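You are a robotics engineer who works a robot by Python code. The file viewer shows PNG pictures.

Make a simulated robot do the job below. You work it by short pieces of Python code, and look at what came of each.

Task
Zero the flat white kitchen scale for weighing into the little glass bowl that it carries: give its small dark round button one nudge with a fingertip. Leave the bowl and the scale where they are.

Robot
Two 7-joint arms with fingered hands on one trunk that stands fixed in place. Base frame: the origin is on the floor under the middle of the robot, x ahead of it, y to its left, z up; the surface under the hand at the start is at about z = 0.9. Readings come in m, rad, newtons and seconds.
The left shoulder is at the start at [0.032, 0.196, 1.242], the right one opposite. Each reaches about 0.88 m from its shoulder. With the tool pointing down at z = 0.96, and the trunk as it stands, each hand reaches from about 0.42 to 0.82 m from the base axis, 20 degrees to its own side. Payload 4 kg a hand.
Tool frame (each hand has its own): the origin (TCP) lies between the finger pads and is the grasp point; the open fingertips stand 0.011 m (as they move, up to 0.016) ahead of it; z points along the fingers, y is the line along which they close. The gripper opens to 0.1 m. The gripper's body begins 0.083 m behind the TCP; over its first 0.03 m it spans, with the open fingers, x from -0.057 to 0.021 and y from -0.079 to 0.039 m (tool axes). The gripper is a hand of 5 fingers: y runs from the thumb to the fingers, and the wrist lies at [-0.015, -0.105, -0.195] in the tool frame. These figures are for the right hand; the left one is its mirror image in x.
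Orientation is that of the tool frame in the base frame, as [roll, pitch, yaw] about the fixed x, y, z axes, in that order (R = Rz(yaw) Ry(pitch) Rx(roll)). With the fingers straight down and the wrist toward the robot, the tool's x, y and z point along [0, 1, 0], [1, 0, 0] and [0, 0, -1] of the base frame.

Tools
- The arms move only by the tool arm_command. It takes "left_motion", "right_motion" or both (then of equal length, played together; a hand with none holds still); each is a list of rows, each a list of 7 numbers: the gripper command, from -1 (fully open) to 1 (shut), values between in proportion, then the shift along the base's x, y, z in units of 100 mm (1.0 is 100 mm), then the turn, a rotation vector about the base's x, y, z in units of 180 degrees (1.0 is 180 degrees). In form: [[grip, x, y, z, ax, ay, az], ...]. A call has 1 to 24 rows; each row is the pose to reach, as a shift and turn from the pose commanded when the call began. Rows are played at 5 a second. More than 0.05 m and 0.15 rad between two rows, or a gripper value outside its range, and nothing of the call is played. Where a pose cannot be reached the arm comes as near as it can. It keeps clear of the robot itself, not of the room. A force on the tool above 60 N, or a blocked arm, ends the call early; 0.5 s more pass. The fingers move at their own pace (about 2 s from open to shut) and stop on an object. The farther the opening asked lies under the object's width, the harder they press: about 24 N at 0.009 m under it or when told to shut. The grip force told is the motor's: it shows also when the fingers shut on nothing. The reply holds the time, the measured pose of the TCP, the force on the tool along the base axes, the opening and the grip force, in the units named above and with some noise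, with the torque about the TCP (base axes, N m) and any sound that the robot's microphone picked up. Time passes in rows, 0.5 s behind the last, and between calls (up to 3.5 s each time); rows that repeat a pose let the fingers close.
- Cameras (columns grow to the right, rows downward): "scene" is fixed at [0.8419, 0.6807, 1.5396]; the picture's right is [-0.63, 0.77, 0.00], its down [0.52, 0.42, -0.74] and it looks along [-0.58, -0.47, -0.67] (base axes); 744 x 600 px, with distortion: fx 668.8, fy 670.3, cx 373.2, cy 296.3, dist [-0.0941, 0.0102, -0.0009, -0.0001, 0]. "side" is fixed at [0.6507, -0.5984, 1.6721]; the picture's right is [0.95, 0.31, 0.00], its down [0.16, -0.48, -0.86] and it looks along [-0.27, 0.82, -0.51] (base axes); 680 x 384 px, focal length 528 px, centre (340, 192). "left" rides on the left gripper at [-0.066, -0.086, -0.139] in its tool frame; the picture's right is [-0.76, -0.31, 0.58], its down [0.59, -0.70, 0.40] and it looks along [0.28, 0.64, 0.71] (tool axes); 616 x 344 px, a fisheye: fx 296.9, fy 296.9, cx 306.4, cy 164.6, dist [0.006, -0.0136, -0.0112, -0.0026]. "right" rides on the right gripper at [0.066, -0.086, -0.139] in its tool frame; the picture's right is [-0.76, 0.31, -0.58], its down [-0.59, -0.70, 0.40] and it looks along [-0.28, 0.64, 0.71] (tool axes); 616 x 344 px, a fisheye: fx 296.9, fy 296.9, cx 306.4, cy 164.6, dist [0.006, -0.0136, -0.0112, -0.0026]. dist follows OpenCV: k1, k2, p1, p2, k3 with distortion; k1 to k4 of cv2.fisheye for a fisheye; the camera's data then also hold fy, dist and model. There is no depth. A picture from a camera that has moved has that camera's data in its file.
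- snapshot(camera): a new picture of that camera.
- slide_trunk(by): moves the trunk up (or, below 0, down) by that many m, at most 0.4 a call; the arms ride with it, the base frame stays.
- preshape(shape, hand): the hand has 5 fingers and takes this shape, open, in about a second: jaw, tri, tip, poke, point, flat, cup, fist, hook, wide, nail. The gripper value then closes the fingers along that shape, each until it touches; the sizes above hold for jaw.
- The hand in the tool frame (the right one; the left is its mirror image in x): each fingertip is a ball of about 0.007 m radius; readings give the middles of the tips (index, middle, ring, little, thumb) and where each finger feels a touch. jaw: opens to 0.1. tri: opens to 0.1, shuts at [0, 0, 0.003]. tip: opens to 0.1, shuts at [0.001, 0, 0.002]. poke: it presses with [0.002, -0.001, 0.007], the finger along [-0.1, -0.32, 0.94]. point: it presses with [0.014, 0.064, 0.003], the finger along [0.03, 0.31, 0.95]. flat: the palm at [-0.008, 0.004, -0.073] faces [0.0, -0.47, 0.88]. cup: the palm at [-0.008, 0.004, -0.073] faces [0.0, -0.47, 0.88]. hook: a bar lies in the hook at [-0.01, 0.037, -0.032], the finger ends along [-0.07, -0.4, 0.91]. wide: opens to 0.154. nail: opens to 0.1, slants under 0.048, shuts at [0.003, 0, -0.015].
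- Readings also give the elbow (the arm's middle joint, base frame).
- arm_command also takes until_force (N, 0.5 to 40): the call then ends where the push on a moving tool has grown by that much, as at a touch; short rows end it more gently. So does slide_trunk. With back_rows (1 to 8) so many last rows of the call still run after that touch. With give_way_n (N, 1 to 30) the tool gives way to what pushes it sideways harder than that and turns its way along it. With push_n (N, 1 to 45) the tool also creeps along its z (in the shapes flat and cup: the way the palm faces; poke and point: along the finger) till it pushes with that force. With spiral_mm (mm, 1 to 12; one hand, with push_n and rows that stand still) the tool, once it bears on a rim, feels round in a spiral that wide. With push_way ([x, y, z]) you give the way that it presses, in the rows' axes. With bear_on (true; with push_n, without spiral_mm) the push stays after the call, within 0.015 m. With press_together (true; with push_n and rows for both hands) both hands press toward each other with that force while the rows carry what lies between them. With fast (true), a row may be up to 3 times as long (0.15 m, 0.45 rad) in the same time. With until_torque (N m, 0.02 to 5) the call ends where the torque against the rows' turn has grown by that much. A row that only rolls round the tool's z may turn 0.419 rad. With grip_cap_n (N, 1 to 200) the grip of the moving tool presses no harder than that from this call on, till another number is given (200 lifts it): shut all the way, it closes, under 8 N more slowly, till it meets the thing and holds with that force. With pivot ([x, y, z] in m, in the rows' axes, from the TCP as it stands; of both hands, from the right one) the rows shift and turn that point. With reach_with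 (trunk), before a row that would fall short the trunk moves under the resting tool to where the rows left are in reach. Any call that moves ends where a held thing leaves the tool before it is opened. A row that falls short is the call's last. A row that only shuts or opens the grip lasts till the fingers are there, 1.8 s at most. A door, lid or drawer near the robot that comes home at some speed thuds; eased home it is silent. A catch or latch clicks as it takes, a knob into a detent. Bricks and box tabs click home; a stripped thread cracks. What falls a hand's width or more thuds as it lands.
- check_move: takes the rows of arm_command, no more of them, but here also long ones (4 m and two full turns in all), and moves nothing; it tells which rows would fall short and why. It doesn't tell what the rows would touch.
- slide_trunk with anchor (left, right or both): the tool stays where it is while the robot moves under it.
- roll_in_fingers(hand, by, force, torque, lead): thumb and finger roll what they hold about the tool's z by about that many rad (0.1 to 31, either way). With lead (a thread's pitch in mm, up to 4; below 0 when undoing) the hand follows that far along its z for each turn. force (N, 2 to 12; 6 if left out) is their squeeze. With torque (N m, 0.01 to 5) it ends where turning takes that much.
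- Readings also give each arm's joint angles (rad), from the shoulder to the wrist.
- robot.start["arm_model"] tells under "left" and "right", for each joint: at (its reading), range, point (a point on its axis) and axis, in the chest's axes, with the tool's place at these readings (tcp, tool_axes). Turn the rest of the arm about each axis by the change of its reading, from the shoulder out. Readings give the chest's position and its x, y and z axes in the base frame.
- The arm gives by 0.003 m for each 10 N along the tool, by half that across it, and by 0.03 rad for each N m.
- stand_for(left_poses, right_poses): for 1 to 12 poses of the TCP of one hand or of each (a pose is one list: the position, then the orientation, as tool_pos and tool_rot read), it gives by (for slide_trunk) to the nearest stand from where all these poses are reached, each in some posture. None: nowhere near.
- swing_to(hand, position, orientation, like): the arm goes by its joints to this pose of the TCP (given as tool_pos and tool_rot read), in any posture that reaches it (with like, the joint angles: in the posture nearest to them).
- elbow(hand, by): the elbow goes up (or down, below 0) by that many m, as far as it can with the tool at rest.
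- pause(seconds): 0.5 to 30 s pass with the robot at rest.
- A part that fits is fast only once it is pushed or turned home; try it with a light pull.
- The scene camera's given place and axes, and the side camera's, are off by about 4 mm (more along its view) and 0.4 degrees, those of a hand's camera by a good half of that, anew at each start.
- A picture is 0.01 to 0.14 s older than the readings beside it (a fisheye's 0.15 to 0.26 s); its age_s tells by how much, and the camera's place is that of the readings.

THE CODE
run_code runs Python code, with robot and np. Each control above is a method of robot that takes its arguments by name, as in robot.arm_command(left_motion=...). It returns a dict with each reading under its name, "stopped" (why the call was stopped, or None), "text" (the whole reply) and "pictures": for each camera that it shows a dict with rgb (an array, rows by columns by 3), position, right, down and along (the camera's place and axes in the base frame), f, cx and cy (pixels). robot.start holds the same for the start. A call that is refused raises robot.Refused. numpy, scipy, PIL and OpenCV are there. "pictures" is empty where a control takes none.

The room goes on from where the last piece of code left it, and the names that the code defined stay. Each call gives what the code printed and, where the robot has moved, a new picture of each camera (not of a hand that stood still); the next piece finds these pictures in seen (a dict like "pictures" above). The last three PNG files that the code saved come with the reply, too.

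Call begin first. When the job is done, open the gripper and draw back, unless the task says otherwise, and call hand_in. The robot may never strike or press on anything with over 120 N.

Request:
begin()

```text
The code runs in /workdir/runs/start0.
time: 0.0
left_tool_pos: [0.3272, 0.4466, 1.144]
left_tool_rot: [-3.14, 0.0, 1.571]
left_ft_force: [-1.1, -0.2, -0.3]
left_moment: [-0.02, -0.01, -0.01]
left_opening: 0.1
left_grasp_force: 0.0
left_shape: jaw
left_fingertips: [[-0.0062, 0.0546, 0.0009], [0.0113, 0.0567, 0.0041], [0.0277, 0.0579, 0.0004], [0.0436, 0.0535, -0.0211], [0.0003, -0.0584, 0.0038]]
left_joint angles: [-0.229, 1.089, 1.012, 2.251, 1.37, -1.78, 0.26]
left_elbow: [0.013, 0.51, 1.1046]
right_tool_pos: [0.5193, 0.0244, 1.1159]
right_tool_rot: [3.142, 0.0, 1.57]
right_ft_force: [0.7, -0.4, -0.1]
right_moment: [0.04, 0.03, -0.03]
right_opening: 0.0999
right_grasp_force: 0.0
right_shape: jaw
right_fingertips: [[0.006, 0.0553, -0.0004], [-0.0107, 0.0567, 0.0036], [-0.0274, 0.0574, 0.0008], [-0.0433, 0.0522, -0.0217], [0.0004, -0.0581, 0.0026]]
right_joint angles: [1.508, 0.361, -1.248, 1.878, 0.904, -1.768, 1.33]
right_elbow: [0.3648, -0.2908, 1.2161]
trunk travel left (down, up): [-0.439, 0.308]
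chest position: [0.0122, 0.0001, 1.2421]
chest axes: [[0.9992, 0.0002, -0.0408], [-0.0002, 1.0, -0.0001], [0.0408, 0.0002, 0.9992]]
at 0 s; pictures: scene, right, left, side
```

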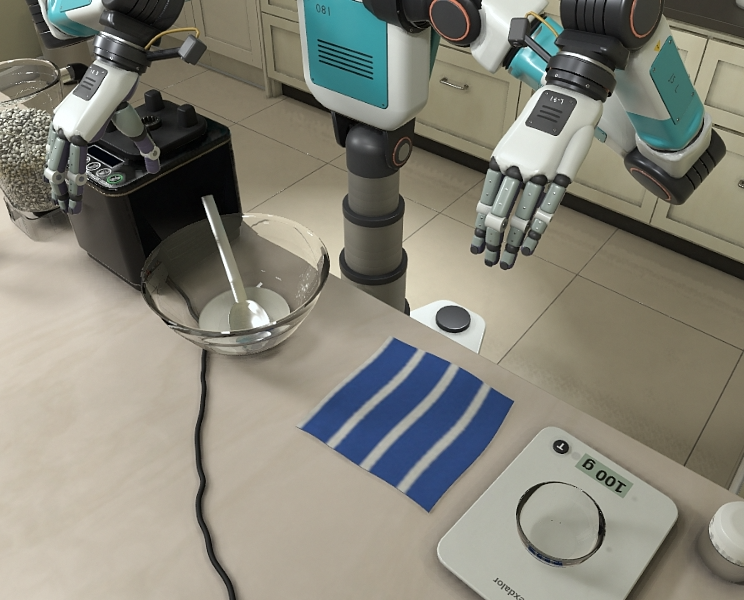

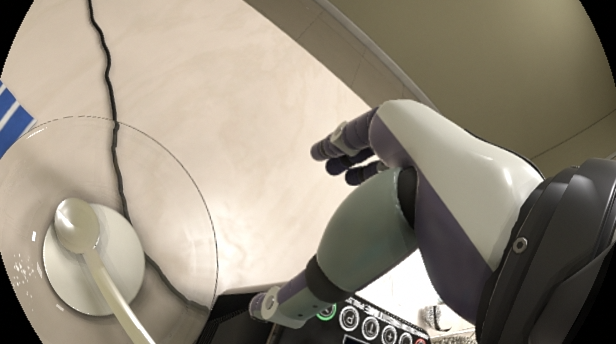

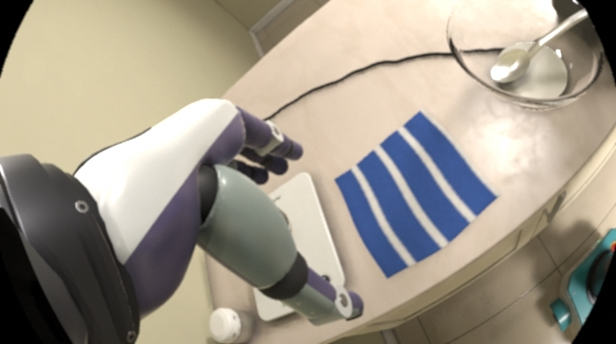

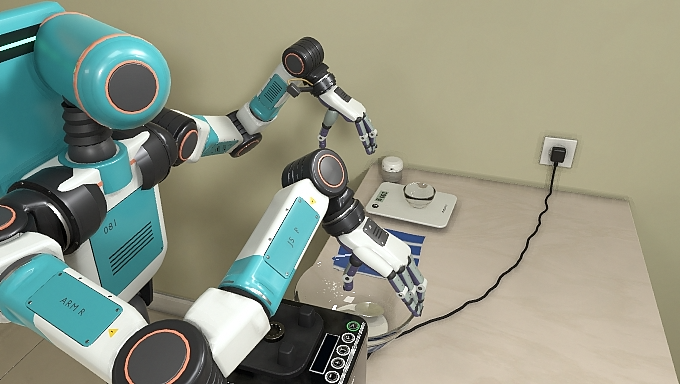

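```python
import cv2
from PIL import Image
P=robot.start['pictures']
for k,v in P.items(): print(k,{a:b for a,b in v.items() if a!='rgb'})
def crop(img,box,s,name):
    im=Image.fromarray(img).crop(box); im=im.resize((im.width*s,im.height*s),Image.BICUBIC); im.save(name)
crop(P['scene']['rgb'],(420,400,744,600),4,'a.png')
crop(P['side']['rgb'],(350,140,480,240),8,'b.png')
print(robot.start.keys())
print(robot.start['arm_model']['left'])
```

```text
scene {'position': array([0.8419, 0.6807, 1.5396]), 'right': array([-0.6324,  0.7747,  0.    ]), 'down': array([ 0.5171,  0.4222, -0.7446]), 'along': array([-0.5768, -0.4708, -0.6676]), 'f': 668.8, 'cx': 373.2, 'cy': 296.3, 'fy': 670.3, 'dist': array([-0.0941,  0.0102, -0.0009, -0.0001,  0.    ]), 'model': 'radial', 'age_s': 0.023}
right {'position': array([0.4344, 0.0915, 1.2551]), 'right': array([ 0.3086, -0.7553,  0.5782]), 'down': array([-0.7022, -0.5909, -0.3971]), 'along': array([ 0.6416, -0.2835, -0.7127]), 'f': 296.9, 'cx': 306.4, 'cy': 164.6, 'fy': 296.9, 'dist': array([ 0.006 , -0.0136, -0.0112, -0.0026]), 'model': 'fisheye', 'age_s': 0.188}
left {'position': array([0.2416, 0.3795, 1.283 ]), 'right': array([-0.3064, -0.7582, -0.5755]), 'down': array([-0.704 ,  0.5875, -0.3991]), 'along': array([ 0.6407,  0.2829, -0.7138]), 'f': 296.9, 'cx': 306.4, 'cy': 164.6, 'fy': 296.9, 'dist': array([ 0.006 , -0.0136, -0.0112, -0.0026]), 'model': 'fisheye', 'age_s': 0.203}
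side {'position': array([ 0.6507, -0.5984,  1.6721]), 'right': array([0.9505, 0.3108, 0.    ]), 'down': array([ 0.1579, -0.4827, -0.8614]), 'along': array([-0.2677,  0.8188, -0.5079]), 'f': 527.5, 'cx': 340.0, 'cy': 192.0, 'age_s': 0.032}
dict_keys(['stopped', 'text', 'time', 'left_tool_pos', 'left_tool_rot', 'left_ft_force', 'left_moment', 'left_opening', 'left_grasp_force', 'left_shape', 'left_fingertips', 'left_joint angles', 'left_elbow', 'right_tool_pos', 'right_tool_rot', 'right_ft_force', 'right_moment', 'right_opening', 'right_grasp_force', 'right_shape', 'right_fingertips', 'right_joint angles', 'right_elbow', 'trunk travel left (down, up)', 'chest position', 'chest axes', 'pictures', 'arm_model'])
{'at': [-0.22916, 1.08926, 1.01316, 2.25095, 1.36991, -1.78006, 0.26058], 'range': [[-1.15192, 2.96706], [-0.40143, 2.56563], [-2.56563, 2.56563], [0.03491, 2.51327], [-2.86234, 2.86234], [-2.00713, 2.00713], [-3.00197, 3.00197]], 'point': [[0.0196, 0.125, 0.0003], [0.0196, 0.196, 0.0003], [0.0087, 0.2873, -0.0461], [0.0044, 0.5121, -0.1358], [0.0758, 0.5151, -0.0578], [0.2049, 0.4608, 0.1059], [0.2398, 0.4608, 0.0634]], 'axis': [[0.0, -1.0, -0.0001], [0.9739, 0.0, -0.2268], [0.1051, -0.8863, 0.451], [0.72, -0.245, -0.6493], [-0.5994, 0.252, -0.7598], [-0.1991, -0.9663, -0.1634], [-0.6339, -0.0002, 0.7734]], 'slides': [False, False, False, False, False, False, False], 'tcp': [0.318, 0.4458, -0.0846], 'tool_axes': [[-0.0002, 1.0, 0.0001], [0.9992, 0.0002, 0.0408], [0.0408, 0.0001, -0.9992]]}
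at 0 s; pictures: a.png, b.png
```

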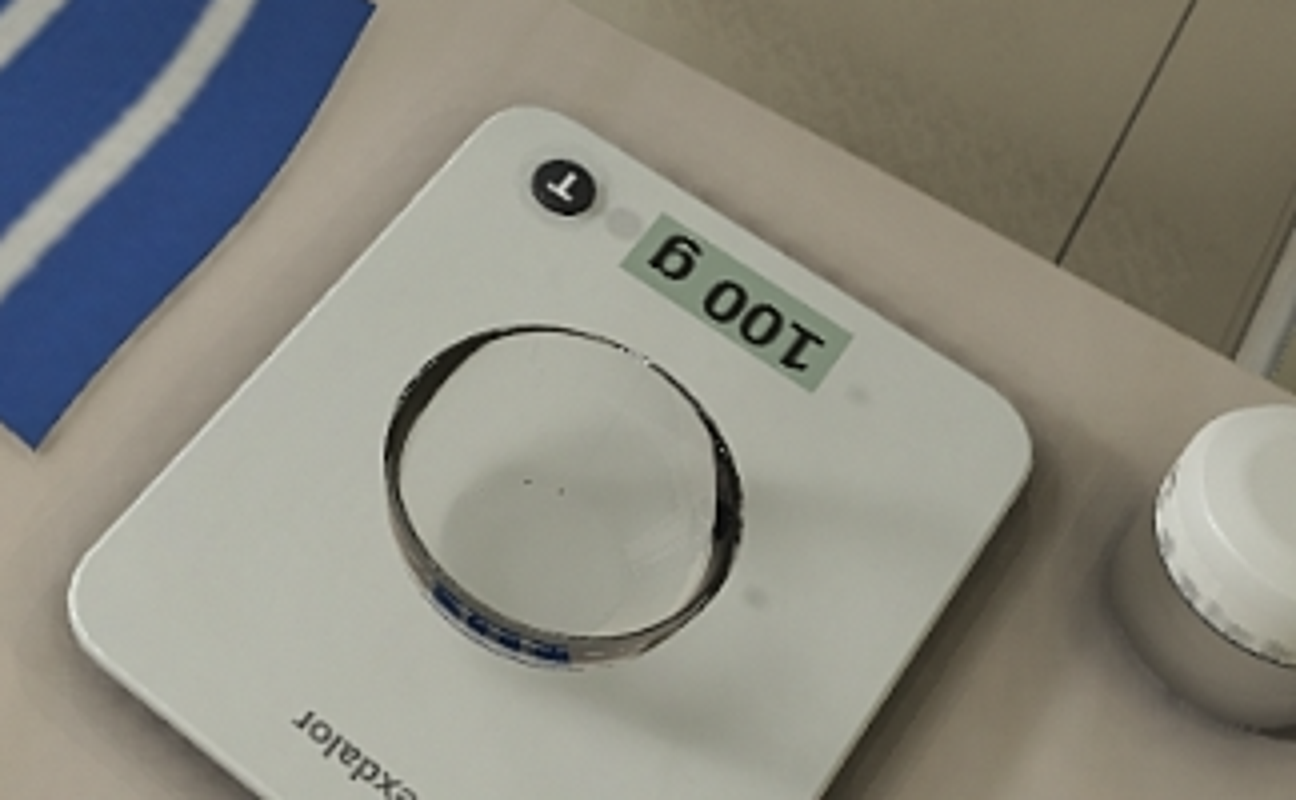

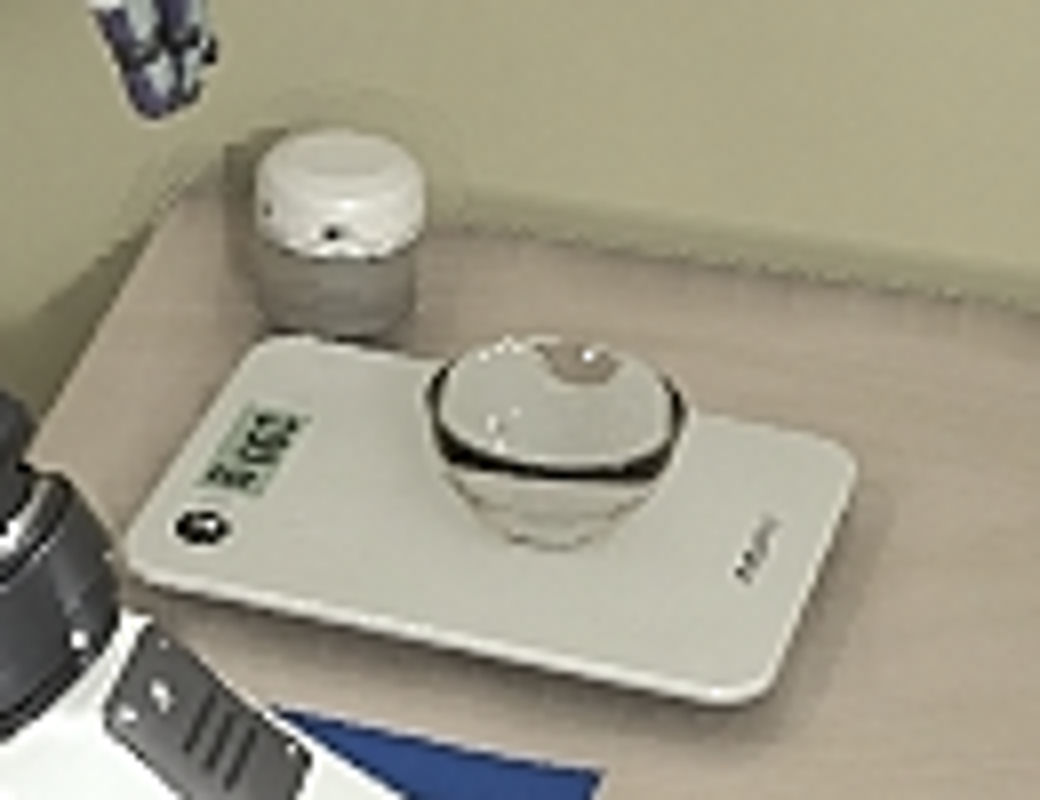

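```python
from scipy.spatial.transform import Rotation as Rot
def Kd(c):
    return np.array([[c['f'],0,c['cx']],[0,c.get('fy',c['f']),c['cy']],[0,0,1.]]), np.array(c.get('dist',np.zeros(5)),float)
def ray(c,u,v):
    K,d=Kd(c); p=np.array([[[u,v]]],float)
    n=(cv2.fisheye.undistortPoints(p,K,d) if c.get('model')=='fisheye' else cv2.undistortPoints(p,K,d))[0,0]
    r=n[0]*c['right']+n[1]*c['down']+c['along']; return np.array(c['position']),r/np.linalg.norm(r)
def proj(c,X):
    K,d=Kd(c); q=np.array(X,float)-c['position']; q=np.array([[[q@c['right'],q@c['down'],q@c['along']]]])
    if c.get('model')=='fisheye': return cv2.fisheye.projectPoints(q,np.zeros(3),np.zeros(3),K,d)[0].ravel()
    return cv2.projectPoints(q,np.zeros(3),np.zeros(3),K,d)[0].ravel()
def tri(rays):
    A=sum(np.eye(3)-np.outer(d,d) for o,d in rays); b=sum((np.eye(3)-np.outer(d,d))@o for o,d in rays)
    X=np.linalg.solve(A,b); return X,[np.linalg.norm(np.cross(X-o,d)) for o,d in rays]
def onz(c,u,v,z):
    o,d=ray(c,u,v); return o+d*(z-o[2])/d[2]
sc=lambda x,y:(420+x/4-.5,400+y/4-.5); sd=lambda x,y:(350+x/8-.5,140+y/8-.5)
for n,a,b in [('btn',(564,187),(202,527)),('corner',(520,105),(128,560)),('c2',(72,600),(740,697)),('c3',(1030,445),(275,338)),('bowl rim',(563,495),(556,405)),('disp',(737,303),(252,448))]:
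    print(n,tri([ray(P['scene'],*sc(*a)),ray(P['side'],*sd(*b))]))
X,_=tri([ray(P['scene'],*sc(564,187)),ray(P['side'],*sd(202,527))])
print(proj(P['left'],X))
crop(P['left']['rgb'],(200,150,420,344),4,'a.png')
```

```text
btn (array([0.3691302 , 0.56659457, 0.92435212]), [np.float64(0.002225003403583559), np.float64(0.002225003403583633)])
corner (array([0.35010377, 0.54261545, 0.92220113]), [np.float64(0.001996179249701656), np.float64(0.0019961792497018094)])
c2 (array([0.55418795, 0.529298  , 0.92003094]), [np.float64(0.0015395906320265465), np.float64(0.0015395906320266476)])
c3 (array([0.36146728, 0.70289492, 0.92097283]), [np.float64(0.0038932652150616884), np.float64(0.0038932652150615596)])
bowl rim (array([0.47711243, 0.61618905, 0.9628406 ]), [np.float64(0.003409690234477282), np.float64(0.0034096902344771065)])
disp (array([0.37271395, 0.62182959, 0.92382422]), [np.float64(0.0028286756135733793), np.float64(0.0028286756135733563)])
[324.72485804 282.06294121]
at 0 s; pictures: a.png
```

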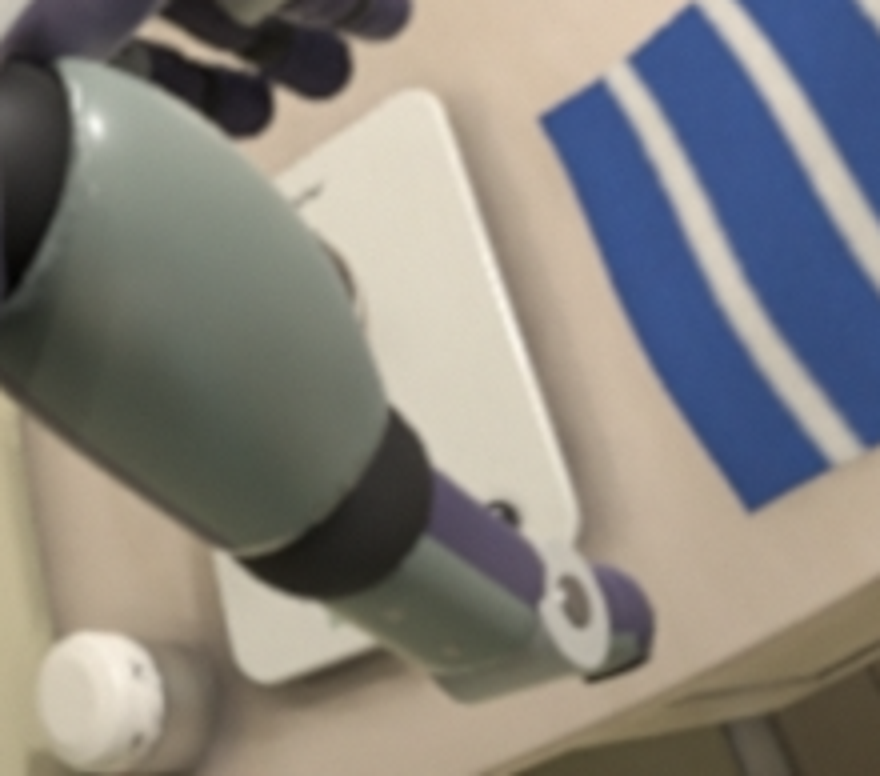

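```python
B=X.copy()
r=robot.preshape(shape='poke',hand='left'); print(r['text'])
d=np.array([B[0],B[1],1.0])-np.array(r['left_tool_pos'])
print(robot.check_move(left_motion=[[-1,*(d*10),0,0,0],[-1,*((d+[0,0,-0.08])*10),0,0,0]])['text'])
```

```text
time: 1.6
left_tool_pos: [0.3271, 0.4465, 1.144]
left_tool_rot: [-3.14, 0.0, 1.571]
left_ft_force: [-0.3, 0.0, -0.1]
left_moment: [0.03, -0.03, -0.01]
left_opening: 0.0
left_grasp_force: 0.1
left_shape: poke
left_fingertips: [[-0.0017, 0.0074, 0.0025], [0.0104, -0.01, -0.0288], [0.0242, -0.0137, -0.0332], [0.0367, -0.012, -0.0388], [-0.011, 0.0019, -0.036]]
left_joint angles: [-0.229, 1.089, 1.014, 2.251, 1.37, -1.78, 0.26]
left_elbow: [0.013, 0.51, 1.1046]
right_tool_pos: [0.5192, 0.0244, 1.1159]
right_tool_rot: [3.142, 0.0, 1.57]
right_ft_force: [0.3, -0.7, 0.0]
right_moment: [0.02, -0.02, 0.02]
right_opening: 0.0999
right_grasp_force: 0.0
right_shape: jaw
right_fingertips: [[0.006, 0.0553, -0.0004], [-0.0107, 0.0567, 0.0036], [-0.0274, 0.0574, 0.0008], [-0.0433, 0.0522, -0.0217], [0.0004, -0.0581, 0.0026]]
right_joint angles: [1.508, 0.361, -1.248, 1.878, 0.904, -1.768, 1.33]
right_elbow: [0.3648, -0.2908, 1.2161]
trunk travel left (down, up): [-0.439, 0.308]
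chest position: [0.0121, 0.0001, 1.2422]
chest axes: [[0.9992, 0.0001, -0.0407], [-0.0001, 1.0, -0.0002], [0.0407, 0.0002, 0.9992]]
every row is in reach
left fingertips at the last pose, as now bent (base frame): [[0.376, 0.564, 0.918], [0.359, 0.576, 0.949], [0.355, 0.59, 0.954], [0.357, 0.603, 0.959], [0.371, 0.555, 0.956]]
at 2 s; pictures: scene, left, side
```

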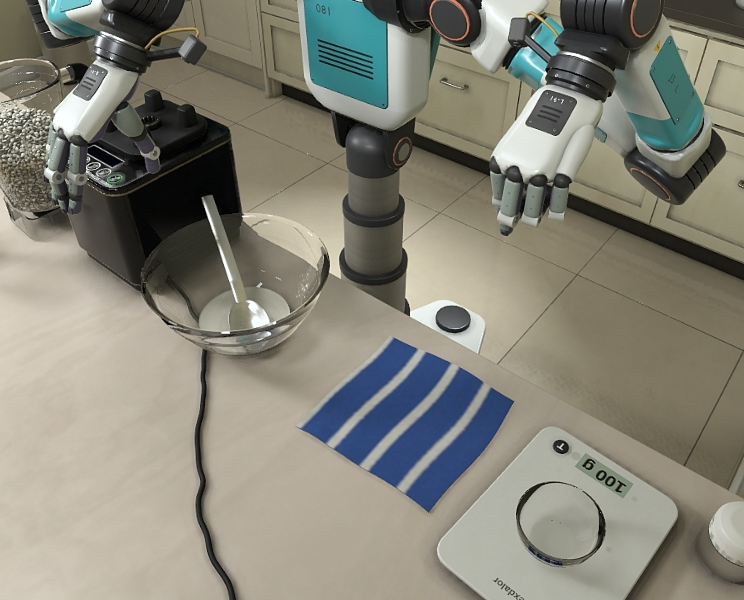

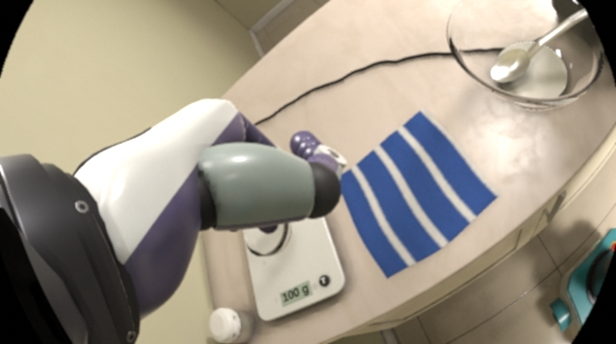

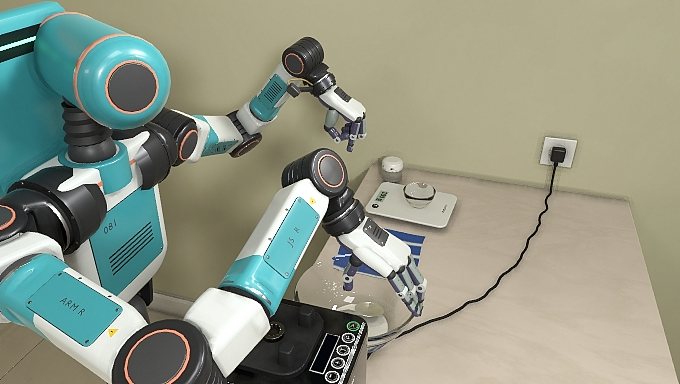

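```python
views=[seen['left']]
cur=np.array(r['left_tool_pos'])
def go(d,step=0.02,g=-1,hold=1,**k):
    d=np.array(d,float); n=max(1,int(np.ceil(np.linalg.norm(d)/step)))
    rows=[[g,*(d*10*(i+1)/n),0,0,0] for i in range(n)]; rows+= [rows[-1]]*hold
    return robot.arm_command(left_motion=rows,**k)
def show(r):
    print({k:r[k] for k in r if k.startswith('left') or k in('stopped','time')})
r=go(np.array([B[0]-0.004,B[1],1.03])-cur,hold=3); show(r)
views.append(robot.snapshot(camera='left')['pictures']['left'])
```

```text
{'stopped': None, 'time': 4.3, 'left_tool_pos': [0.3641, 0.5685, 1.0305], 'left_tool_rot': [-3.14, 0.0, 1.571], 'left_ft_force': [0.2, 0.1, 0.0], 'left_mean force': [0.08, 0.34, -0.19], 'left_moment': [-0.02, -0.01, 0.0], 'left_opening': 0.0, 'left_grasp_force': 0.0, 'left_shape': 'poke', 'left_fingertips': [[-0.0031, 0.0022, 0.0006], [0.0083, -0.0124, -0.0324], [0.0241, -0.0163, -0.0407], [0.0349, -0.0157, -0.0479], [-0.0069, -0.0024, -0.039]], 'left_joint angles': [-0.271, 0.967, 0.874, 1.843, 1.204, -1.504, -0.199], 'left_elbow': [-0.0052, 0.4897, 1.0699], "left joints allow a turn about the tool's z of": [1.745, -1.745]}
at 4 s; pictures: scene, left, side
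```

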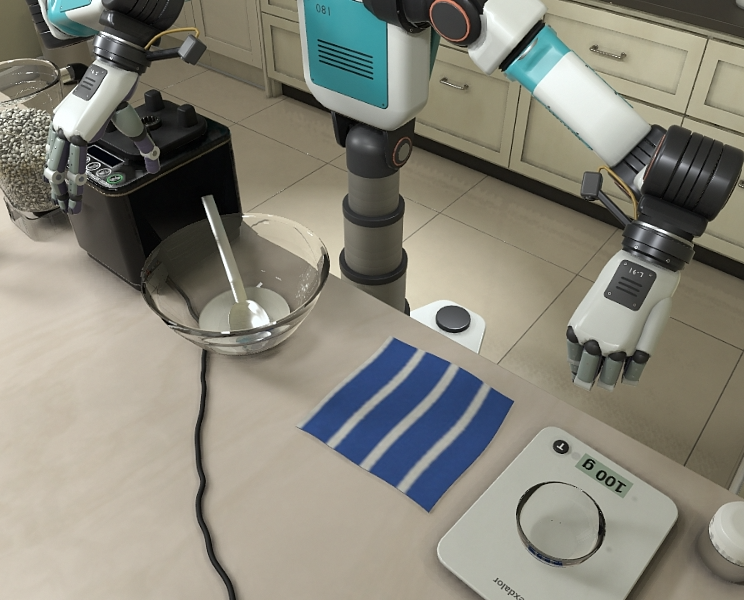

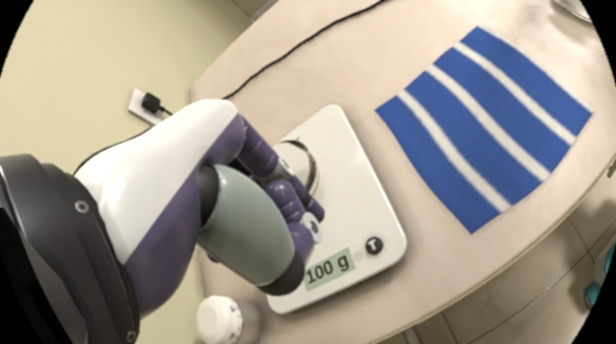

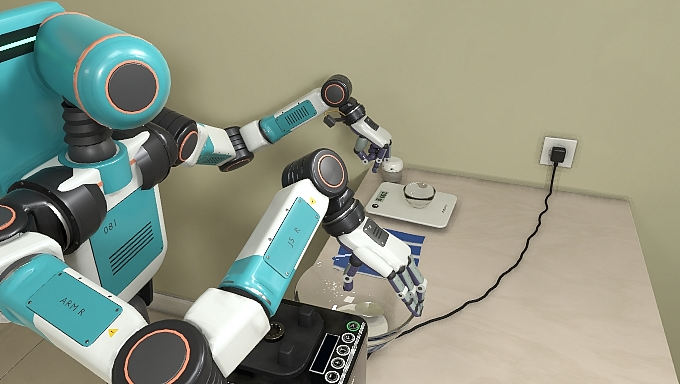

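```python
def blob(c,guess,w=14):
    g=c['rgb'].astype(float).mean(2); u,v=map(int,np.round(guess))
    sub=g[v-w:v+w+1,u-w:u+w+1]; bg=np.percentile(sub,80); th=(bg+sub.min())/2
    m=(sub<th).astype(np.uint8); m=cv2.morphologyEx(m,cv2.MORPH_CLOSE,np.ones((3,3),np.uint8))
    cs,_=cv2.findContours(m,cv2.RETR_EXTERNAL,cv2.CHAIN_APPROX_NONE)
    cs=[cv2.convexHull(k) for k in cs]
    k=max(cs,key=cv2.contourArea); M=cv2.moments(k)
    return np.array([M['m10']/M['m00']+u-w,M['m01']/M['m00']+v-w]),M['m00']
rays=[]
for c,w in [(P['scene'],13),(P['side'],5),(views[0],9),(views[1],15)]:
    g=proj(c,B); p,a=blob(c,g,w); print(g,p,a,onz(c,*p,0.923)); rays.append(ray(c,*p))
print(tri(rays)); print(tri(rays[2:]))
crop(views[1]['rgb'],(250,150,450,320),5,'a.png')
Rl=Rot.from_euler('xyz',r['left_tool_rot']).as_matrix()
tip=np.array(r['left_tool_pos'])+Rl@np.array(r['left_fingertips'][0]); print(tip,proj(views[1],tip),proj(seen['side'],tip),proj(seen['scene'],tip))
crop(seen['side']['rgb'],(340,120,440,220),8,'b.png')
```

```text
[561.81951854 444.77117228] [560.47071353 446.46538871] 156.5 [0.37113465 0.56630358 0.923     ]
[375.35804853 205.96651589] [374.69047619 205.53571429] 14.0 [0.36641193 0.57026332 0.923     ]
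[324.67532705 281.98651075] [324.14595661 280.63116371] 84.5 [0.37181532 0.56732269 0.923     ]
[378.92080897 244.49899345] [373.37457742 245.71602434] 246.5 [0.3715646  0.57204534 0.923     ]
(array([0.37016542, 0.56787028, 0.92477158]), [np.float64(0.00233483162522795), np.float64(0.003087632700388815), np.float64(0.0017514024495305168), np.float64(0.0035473922408511293)])
(array([0.3790382 , 0.57765076, 0.90324011]), [np.float64(5.9029820200872715e-05), np.float64(5.902982020111275e-05)])
[0.36629967 0.56540045 1.0298965 ] [315.12281169 215.50922936] [375.57071899 171.18412735] [582.27039122 380.37981782]
at 4 s; pictures: a.png, b.png
```

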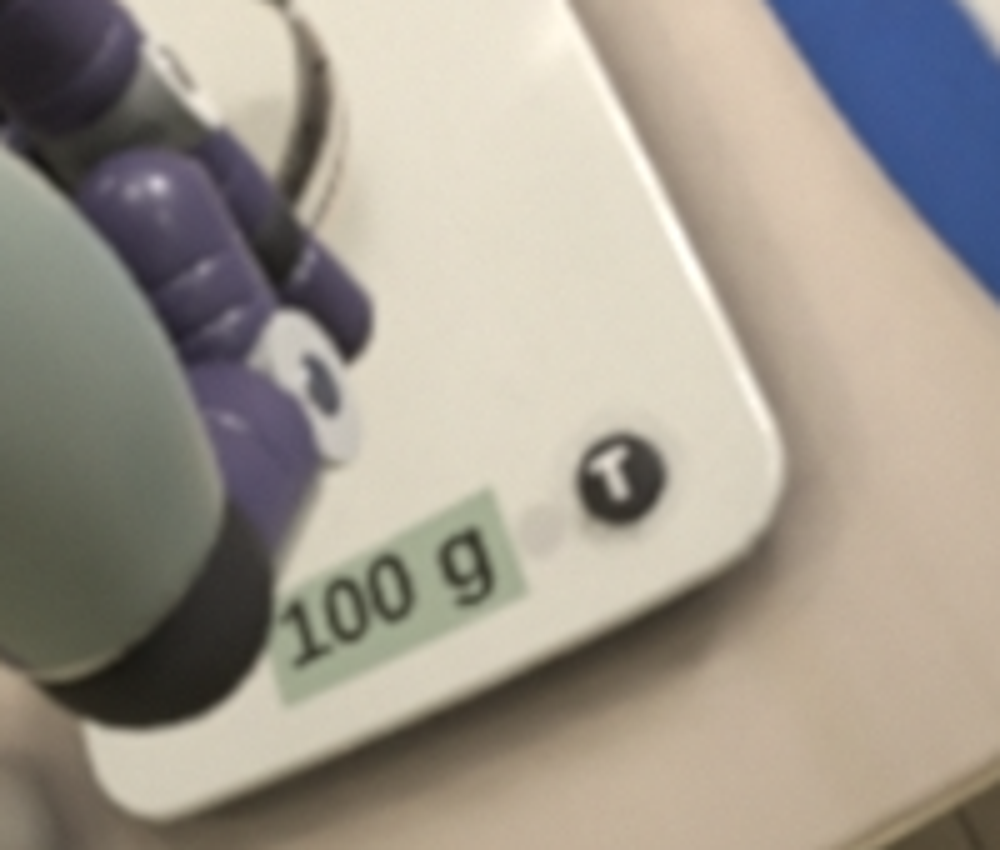

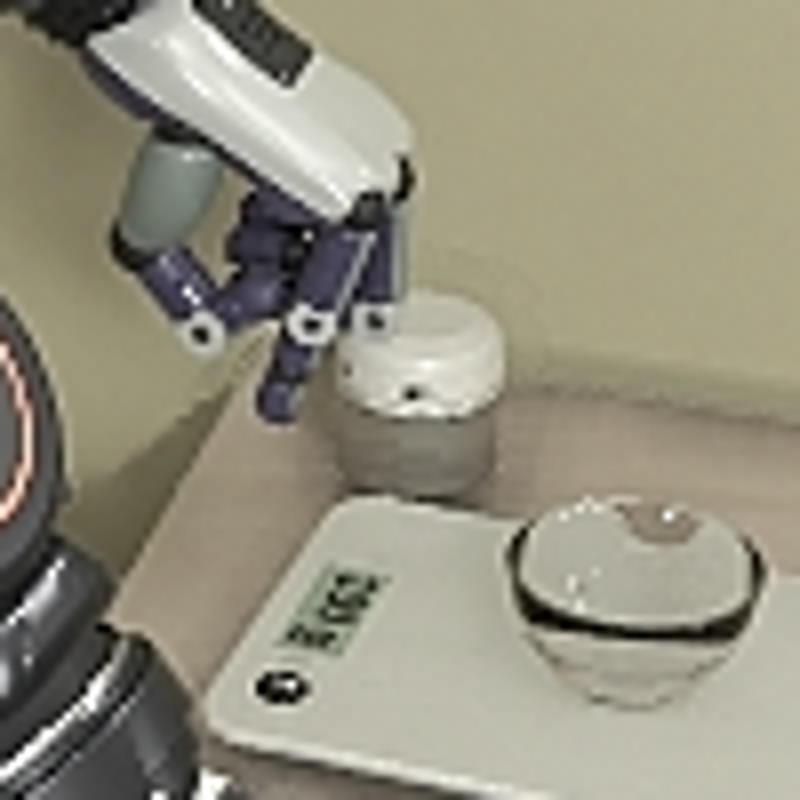

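```python
B=np.array([0.3705,0.568,0.923])
r=go(np.array([B[0],B[1],0.955])-tip,step=0.012,hold=3,until_force=4); show(r)
def gettip(r):
    return np.array(r['left_tool_pos'])+Rot.from_euler('xyz',r['left_tool_rot']).as_matrix()@np.array(r['left_fingertips'][0])
tip=gettip(r); print(tip)
S={k:robot.snapshot(camera=k)['pictures'][k] for k in('left','side','scene')}
def mark(c,box,s,name,pts):
    im=np.array(Image.fromarray(c['rgb']).crop(box).resize(((box[2]-box[0])*s,(box[3]-box[1])*s),Image.BICUBIC))
    for X,col in pts:
        p=(proj(c,X)-box[:2]+.5)*s; cv2.drawMarker(im,tuple(int(x) for x in p),col,cv2.MARKER_CROSS,14,1)
    Image.fromarray(im).save(name)
pts=[(tip,(255,0,0)),(B,(0,255,0))]
mark(S['left'],(270,160,410,280),7,'a.png',pts); mark(S['side'],(345,160,415,225),12,'b.png',pts); mark(S['scene'],(510,380,650,500),7,'c.png',pts)
```

```text
{'stopped': None, 'time': 8.1, 'left_tool_pos': [0.3687, 0.5678, 0.9549], 'left_tool_rot': [-3.14, 0.0, 1.571], 'left_ft_force': [-0.1, -0.2, 0.2], 'left_mean force': [0.04, -0.19, -0.13], 'left_moment': [-0.01, 0.04, 0.02], 'left_opening': 0.0, 'left_grasp_force': 0.1, 'left_shape': 'poke', 'left_fingertips': [[-0.0031, 0.0022, 0.0006], [0.0083, -0.0124, -0.0324], [0.0241, -0.0163, -0.0407], [0.0349, -0.0157, -0.0479], [-0.0069, -0.0024, -0.039]], 'left_joint angles': [-0.286, 0.867, 0.768, 1.792, 1.127, -1.363, -0.279], 'left_elbow': [-0.0158, 0.4718, 1.0395], "left joints allow a turn about the tool's z of": [2.793, -1.571]}
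[0.37089967 0.56470045 0.9542965 ]
at 8 s; pictures: scene, left, side, a.png, b.png, c.png
```

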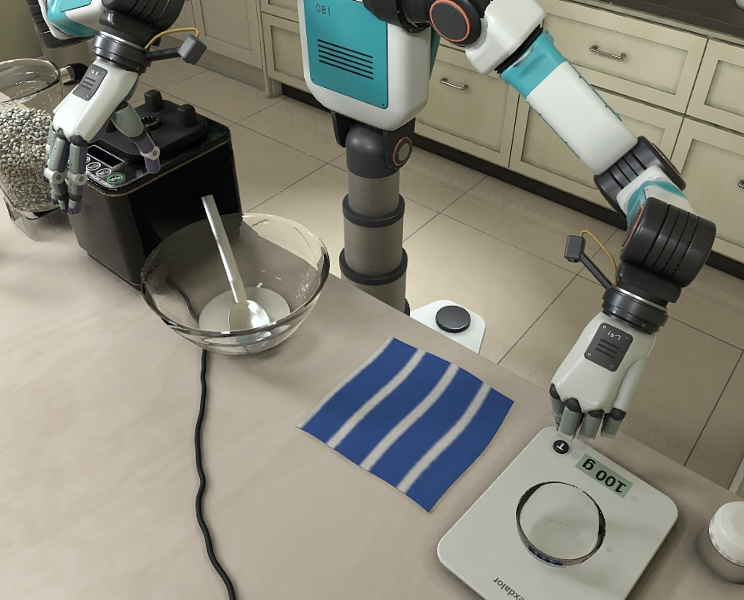

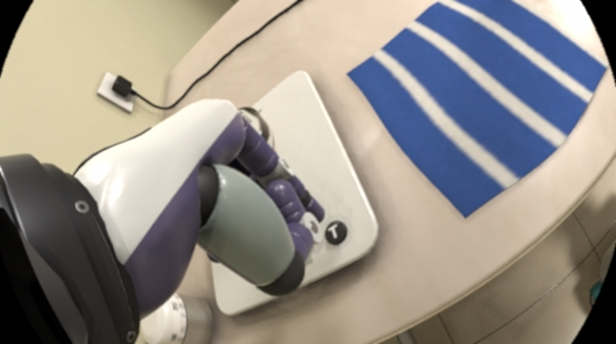

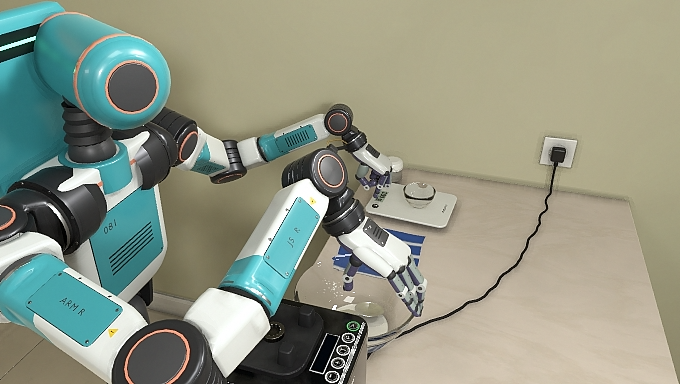

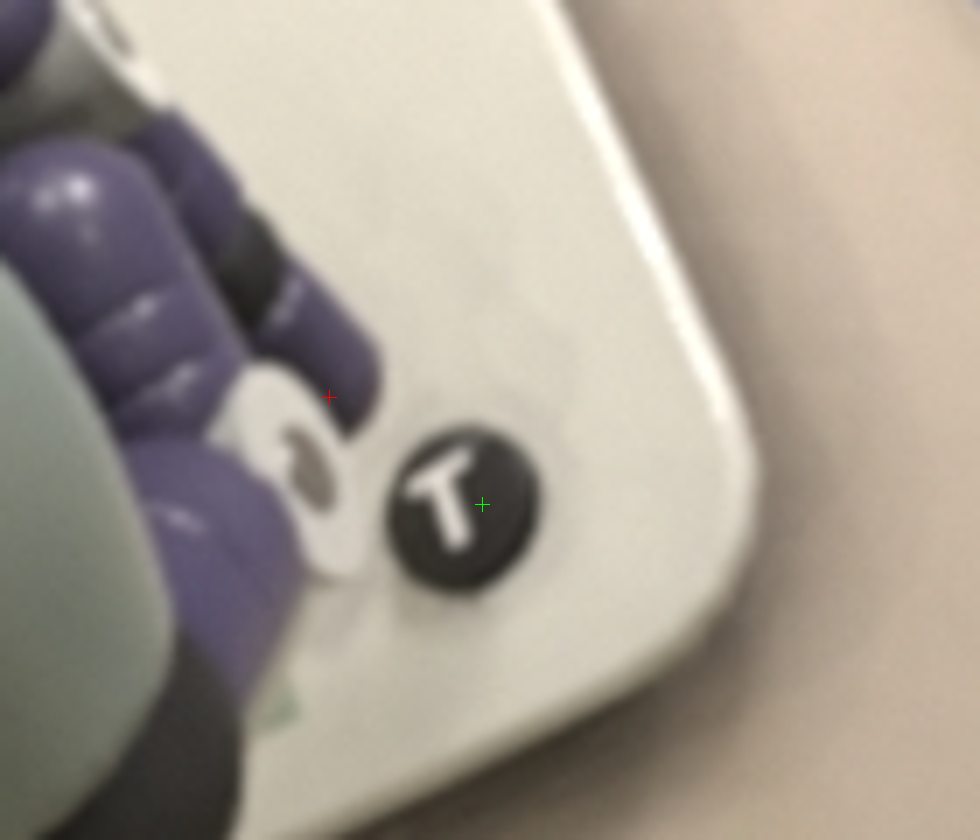

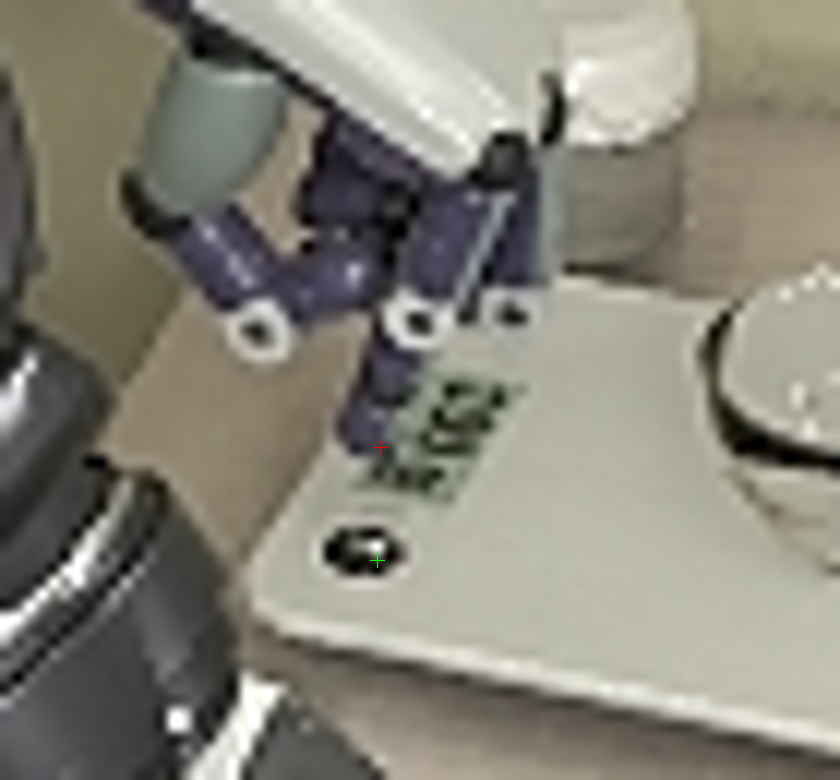

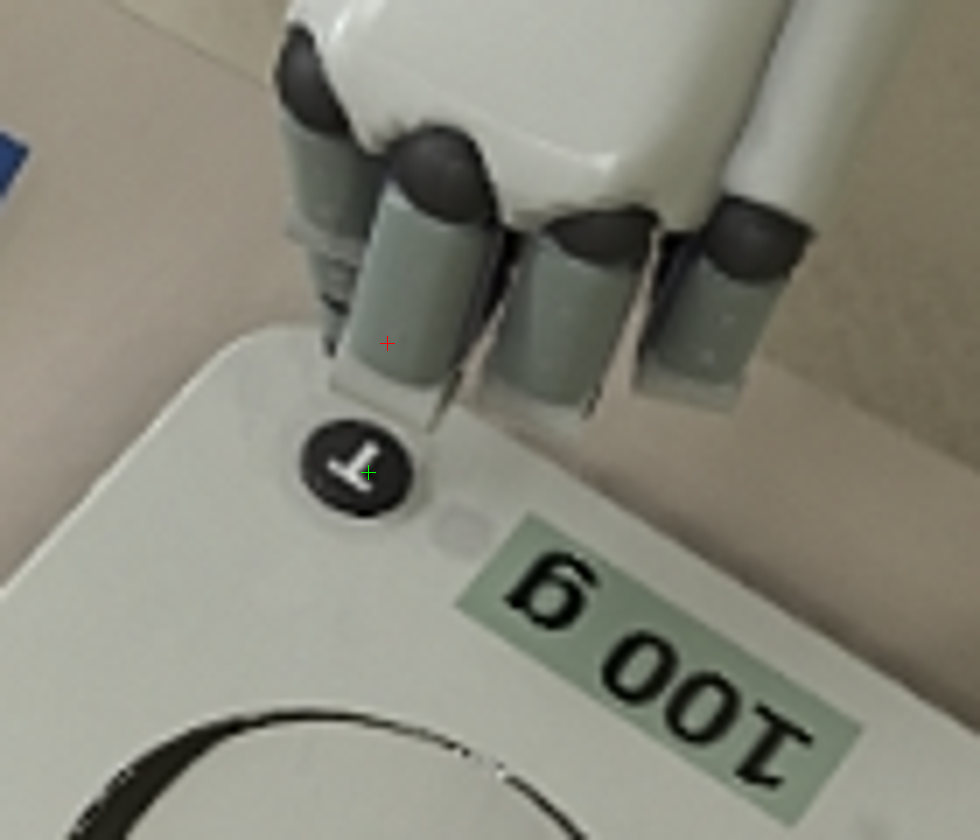

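```python
def un(box,s,x,y): return np.array([box[0]+x/s-.5,box[1]+y/s-.5])
obs={'left':((270,160),7,(340,390),(456,504)),'side':((345,160),12,(366,433),(363,550)),'scene':((510,380),7,(370,340),(357,467))}
rr=[]
for k,(box,s,t,b) in obs.items():
    off=un(box,s,*t)-proj(S[k],tip); p=un(box,s,*b)-off; rr.append(ray(S[k],*p)); print(k,off,onz(S[k],*p,0.923),onz(S[k],*p,0.920))
print(tri(rr))
```

```text
left [ 1.52366319 -1.00573959] [0.37212911 0.57182198 0.923     ] [0.373694  0.5730393 0.92     ]
side [-1.21016742 -1.23257056] [0.37096929 0.56629142 0.923     ] [0.36984903 0.57095579 0.92      ]
scene [-2.52291146 -0.50347542] [0.36965146 0.56872679 0.923     ] [0.36735378 0.56818199 0.92      ]
(array([0.37069927, 0.56952754, 0.9232202 ]), [np.float64(0.0022028445512145447), np.float64(0.001951928540591565), np.float64(0.0009721506397285742)])
at 8 s; pictures: none, as the robot has not moved
```

```python
B=np.array([0.371,0.5693,0.923])
r=go(np.array([B[0],B[1],0.939])-tip,step=0.004,hold=3,until_force=3); show(r)
tip=gettip(r); print(tip)
S={k:robot.snapshot(camera=k)['pictures'][k] for k in('left','side','scene')}
pts=[(tip,(255,0,0)),(B,(0,255,0))]
mark(S['left'],(270,160,410,280),7,'a.png',pts); mark(S['side'],(345,160,415,225),12,'b.png',pts); mark(S['scene'],(510,380,650,500),7,'c.png',pts)
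```

```text
{'stopped': None, 'time': 9.7, 'left_tool_pos': [0.3698, 0.5733, 0.9387], 'left_tool_rot': [-3.14, 0.0, 1.571], 'left_ft_force': [-0.1, -0.5, -0.2], 'left_mean force': [-0.01, -0.12, 0.15], 'left_moment': [0.03, 0.0, 0.01], 'left_opening': 0.0, 'left_grasp_force': 0.0, 'left_shape': 'poke', 'left_fingertips': [[-0.0031, 0.0022, 0.0006], [0.0083, -0.0124, -0.0324], [0.0241, -0.0163, -0.0407], [0.0349, -0.0157, -0.0479], [-0.0069, -0.0024, -0.039]], 'left_joint angles': [-0.284, 0.853, 0.752, 1.761, 1.121, -1.332, -0.311], 'left_elbow': [-0.0154, 0.4679, 1.035], "left joints allow a turn about the tool's z of": [2.793, -1.571]}
[0.37199967 0.57020045 0.9380965 ]
at 10 s; pictures: scene, left, side, a.png, b.png, c.png
```

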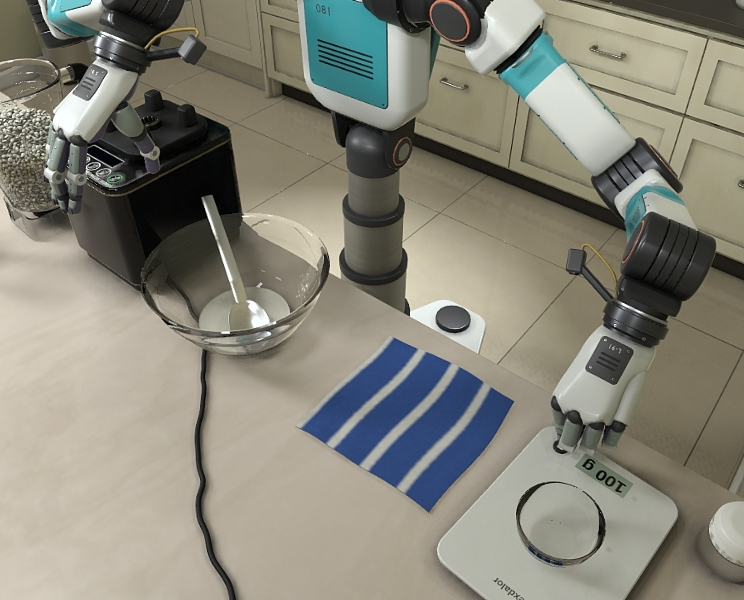

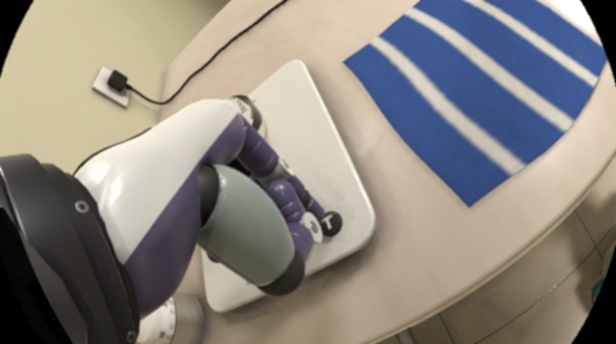

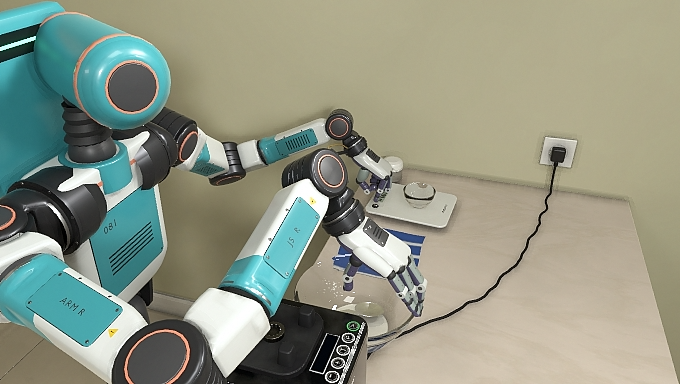

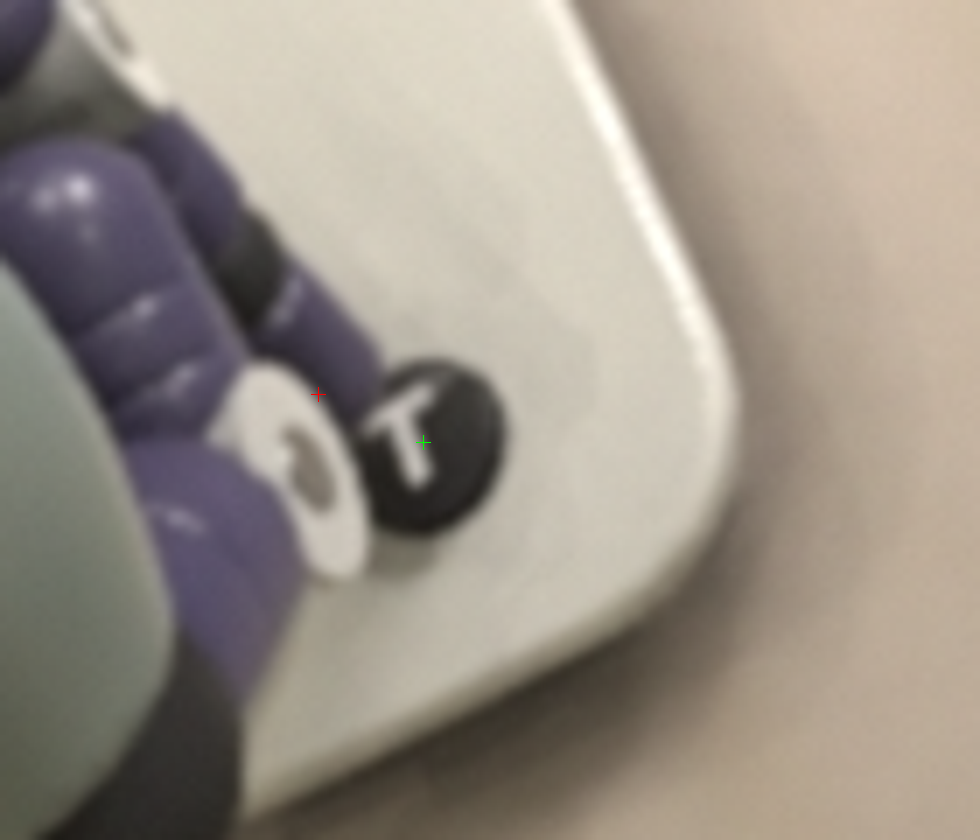

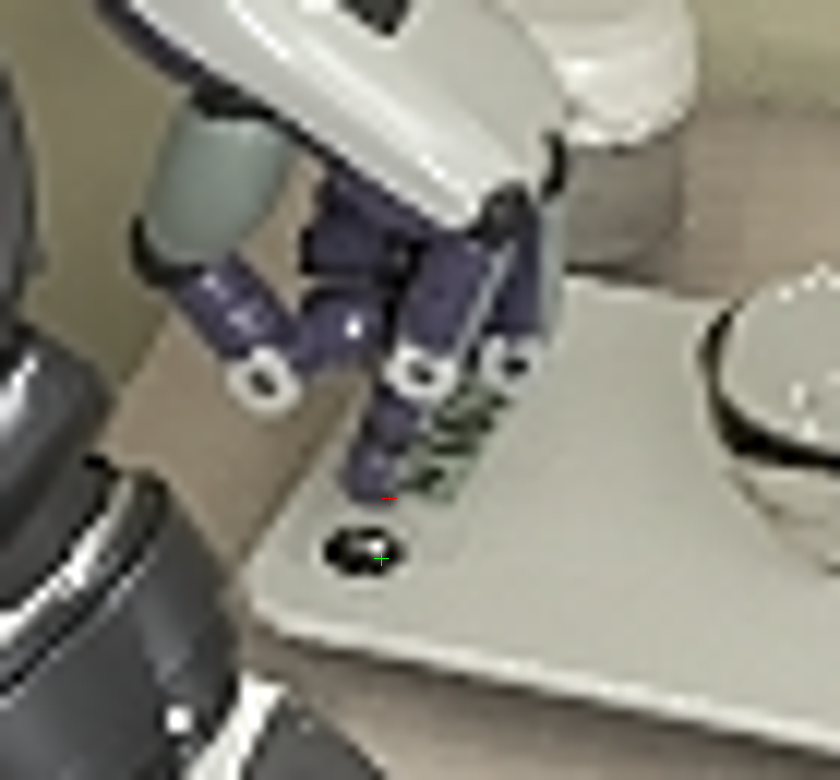

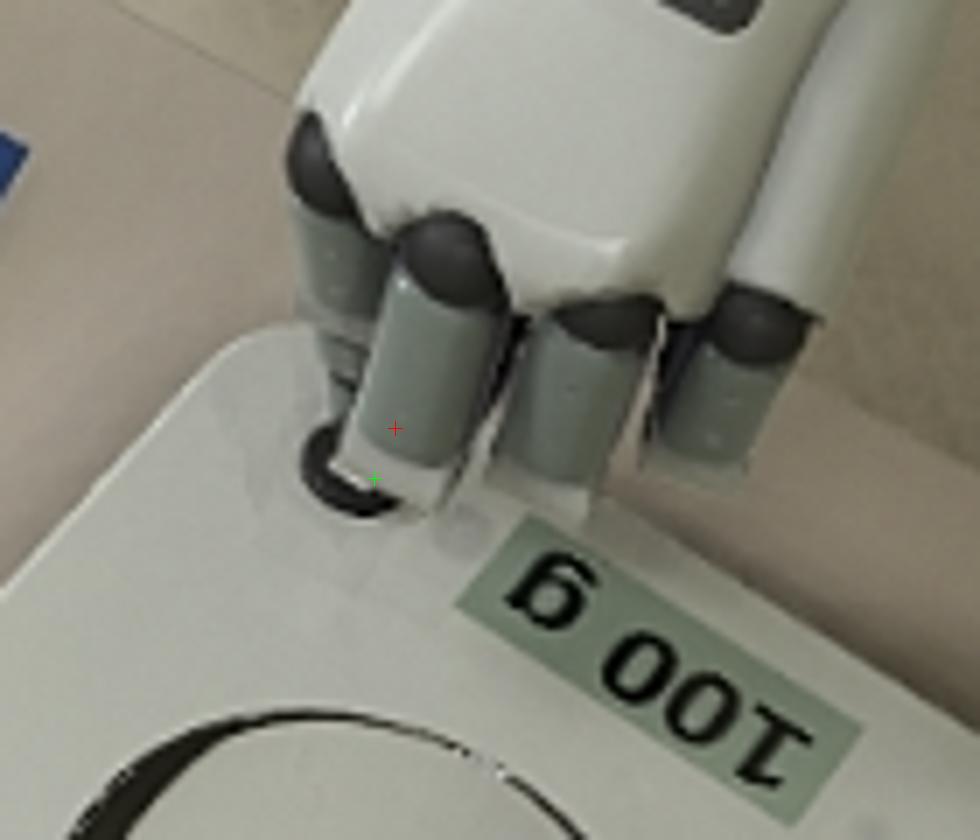

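```python
rows=[[-1,-0.005*min(1,(i+1)/4),-0.007*min(1,(i+1)/4),-0.01*(i+1),0,0,0] for i in range(17)]
rows+=[[-1,-0.005,-0.007,z,0,0,0] for z in (0.03,0.15,0.3)]
r=robot.arm_command(left_motion=rows,until_force=4,back_rows=3); print(r['text'])
S={k:robot.snapshot(camera=k)['pictures'][k] for k in('left','side','scene')}
crop(S['scene']['rgb'],(420,400,744,600),4,'a.png')
```

```text
time: 14.6
left_tool_pos: [0.3688, 0.5725, 0.9738]
left_tool_rot: [-3.14, 0.002, 1.571]
left_ft_force: [-0.2, 0.0, 0.2]
left_moment: [0.0, -0.02, -0.01]
left_opening: 0.0
left_grasp_force: 0.0
left_shape: poke
left_fingertips: [[-0.0031, 0.0022, 0.0006], [0.0083, -0.0124, -0.0324], [0.0241, -0.0163, -0.0407], [0.0349, -0.0157, -0.0479], [-0.0069, -0.0024, -0.039]]
left_joint angles: [-0.281, 0.895, 0.796, 1.794, 1.148, -1.396, -0.269]
left_elbow: [-0.0123, 0.4758, 1.0477]
right_tool_pos: [0.5193, 0.0242, 1.116]
right_tool_rot: [-3.14, 0.0, 1.57]
right_ft_force: [-0.4, -0.3, -0.5]
right_moment: [0.02, 0.0, -0.02]
right_opening: 0.0999
right_grasp_force: 0.0
right_shape: jaw
right_fingertips: [[0.006, 0.0553, -0.0004], [-0.0107, 0.0567, 0.0036], [-0.0274, 0.0574, 0.0008], [-0.0433, 0.0522, -0.0217], [0.0004, -0.0581, 0.0026]]
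right_joint angles: [1.508, 0.361, -1.248, 1.878, 0.906, -1.768, 1.33]
right_elbow: [0.3648, -0.2908, 1.2161]
left joints allow a turn about the tool's z of: [2.793, -1.571]
a touch in row 17; it went on from row 18
trunk travel left (down, up): [-0.439, 0.308]
chest position: [0.0121, 0.0002, 1.2421]
chest axes: [[0.9992, 0.0001, -0.0407], [-0.0001, 1.0, -0.0002], [0.0407, 0.0002, 0.9992]]
heard: click
at 15 s; pictures: scene, left, side, a.png
```

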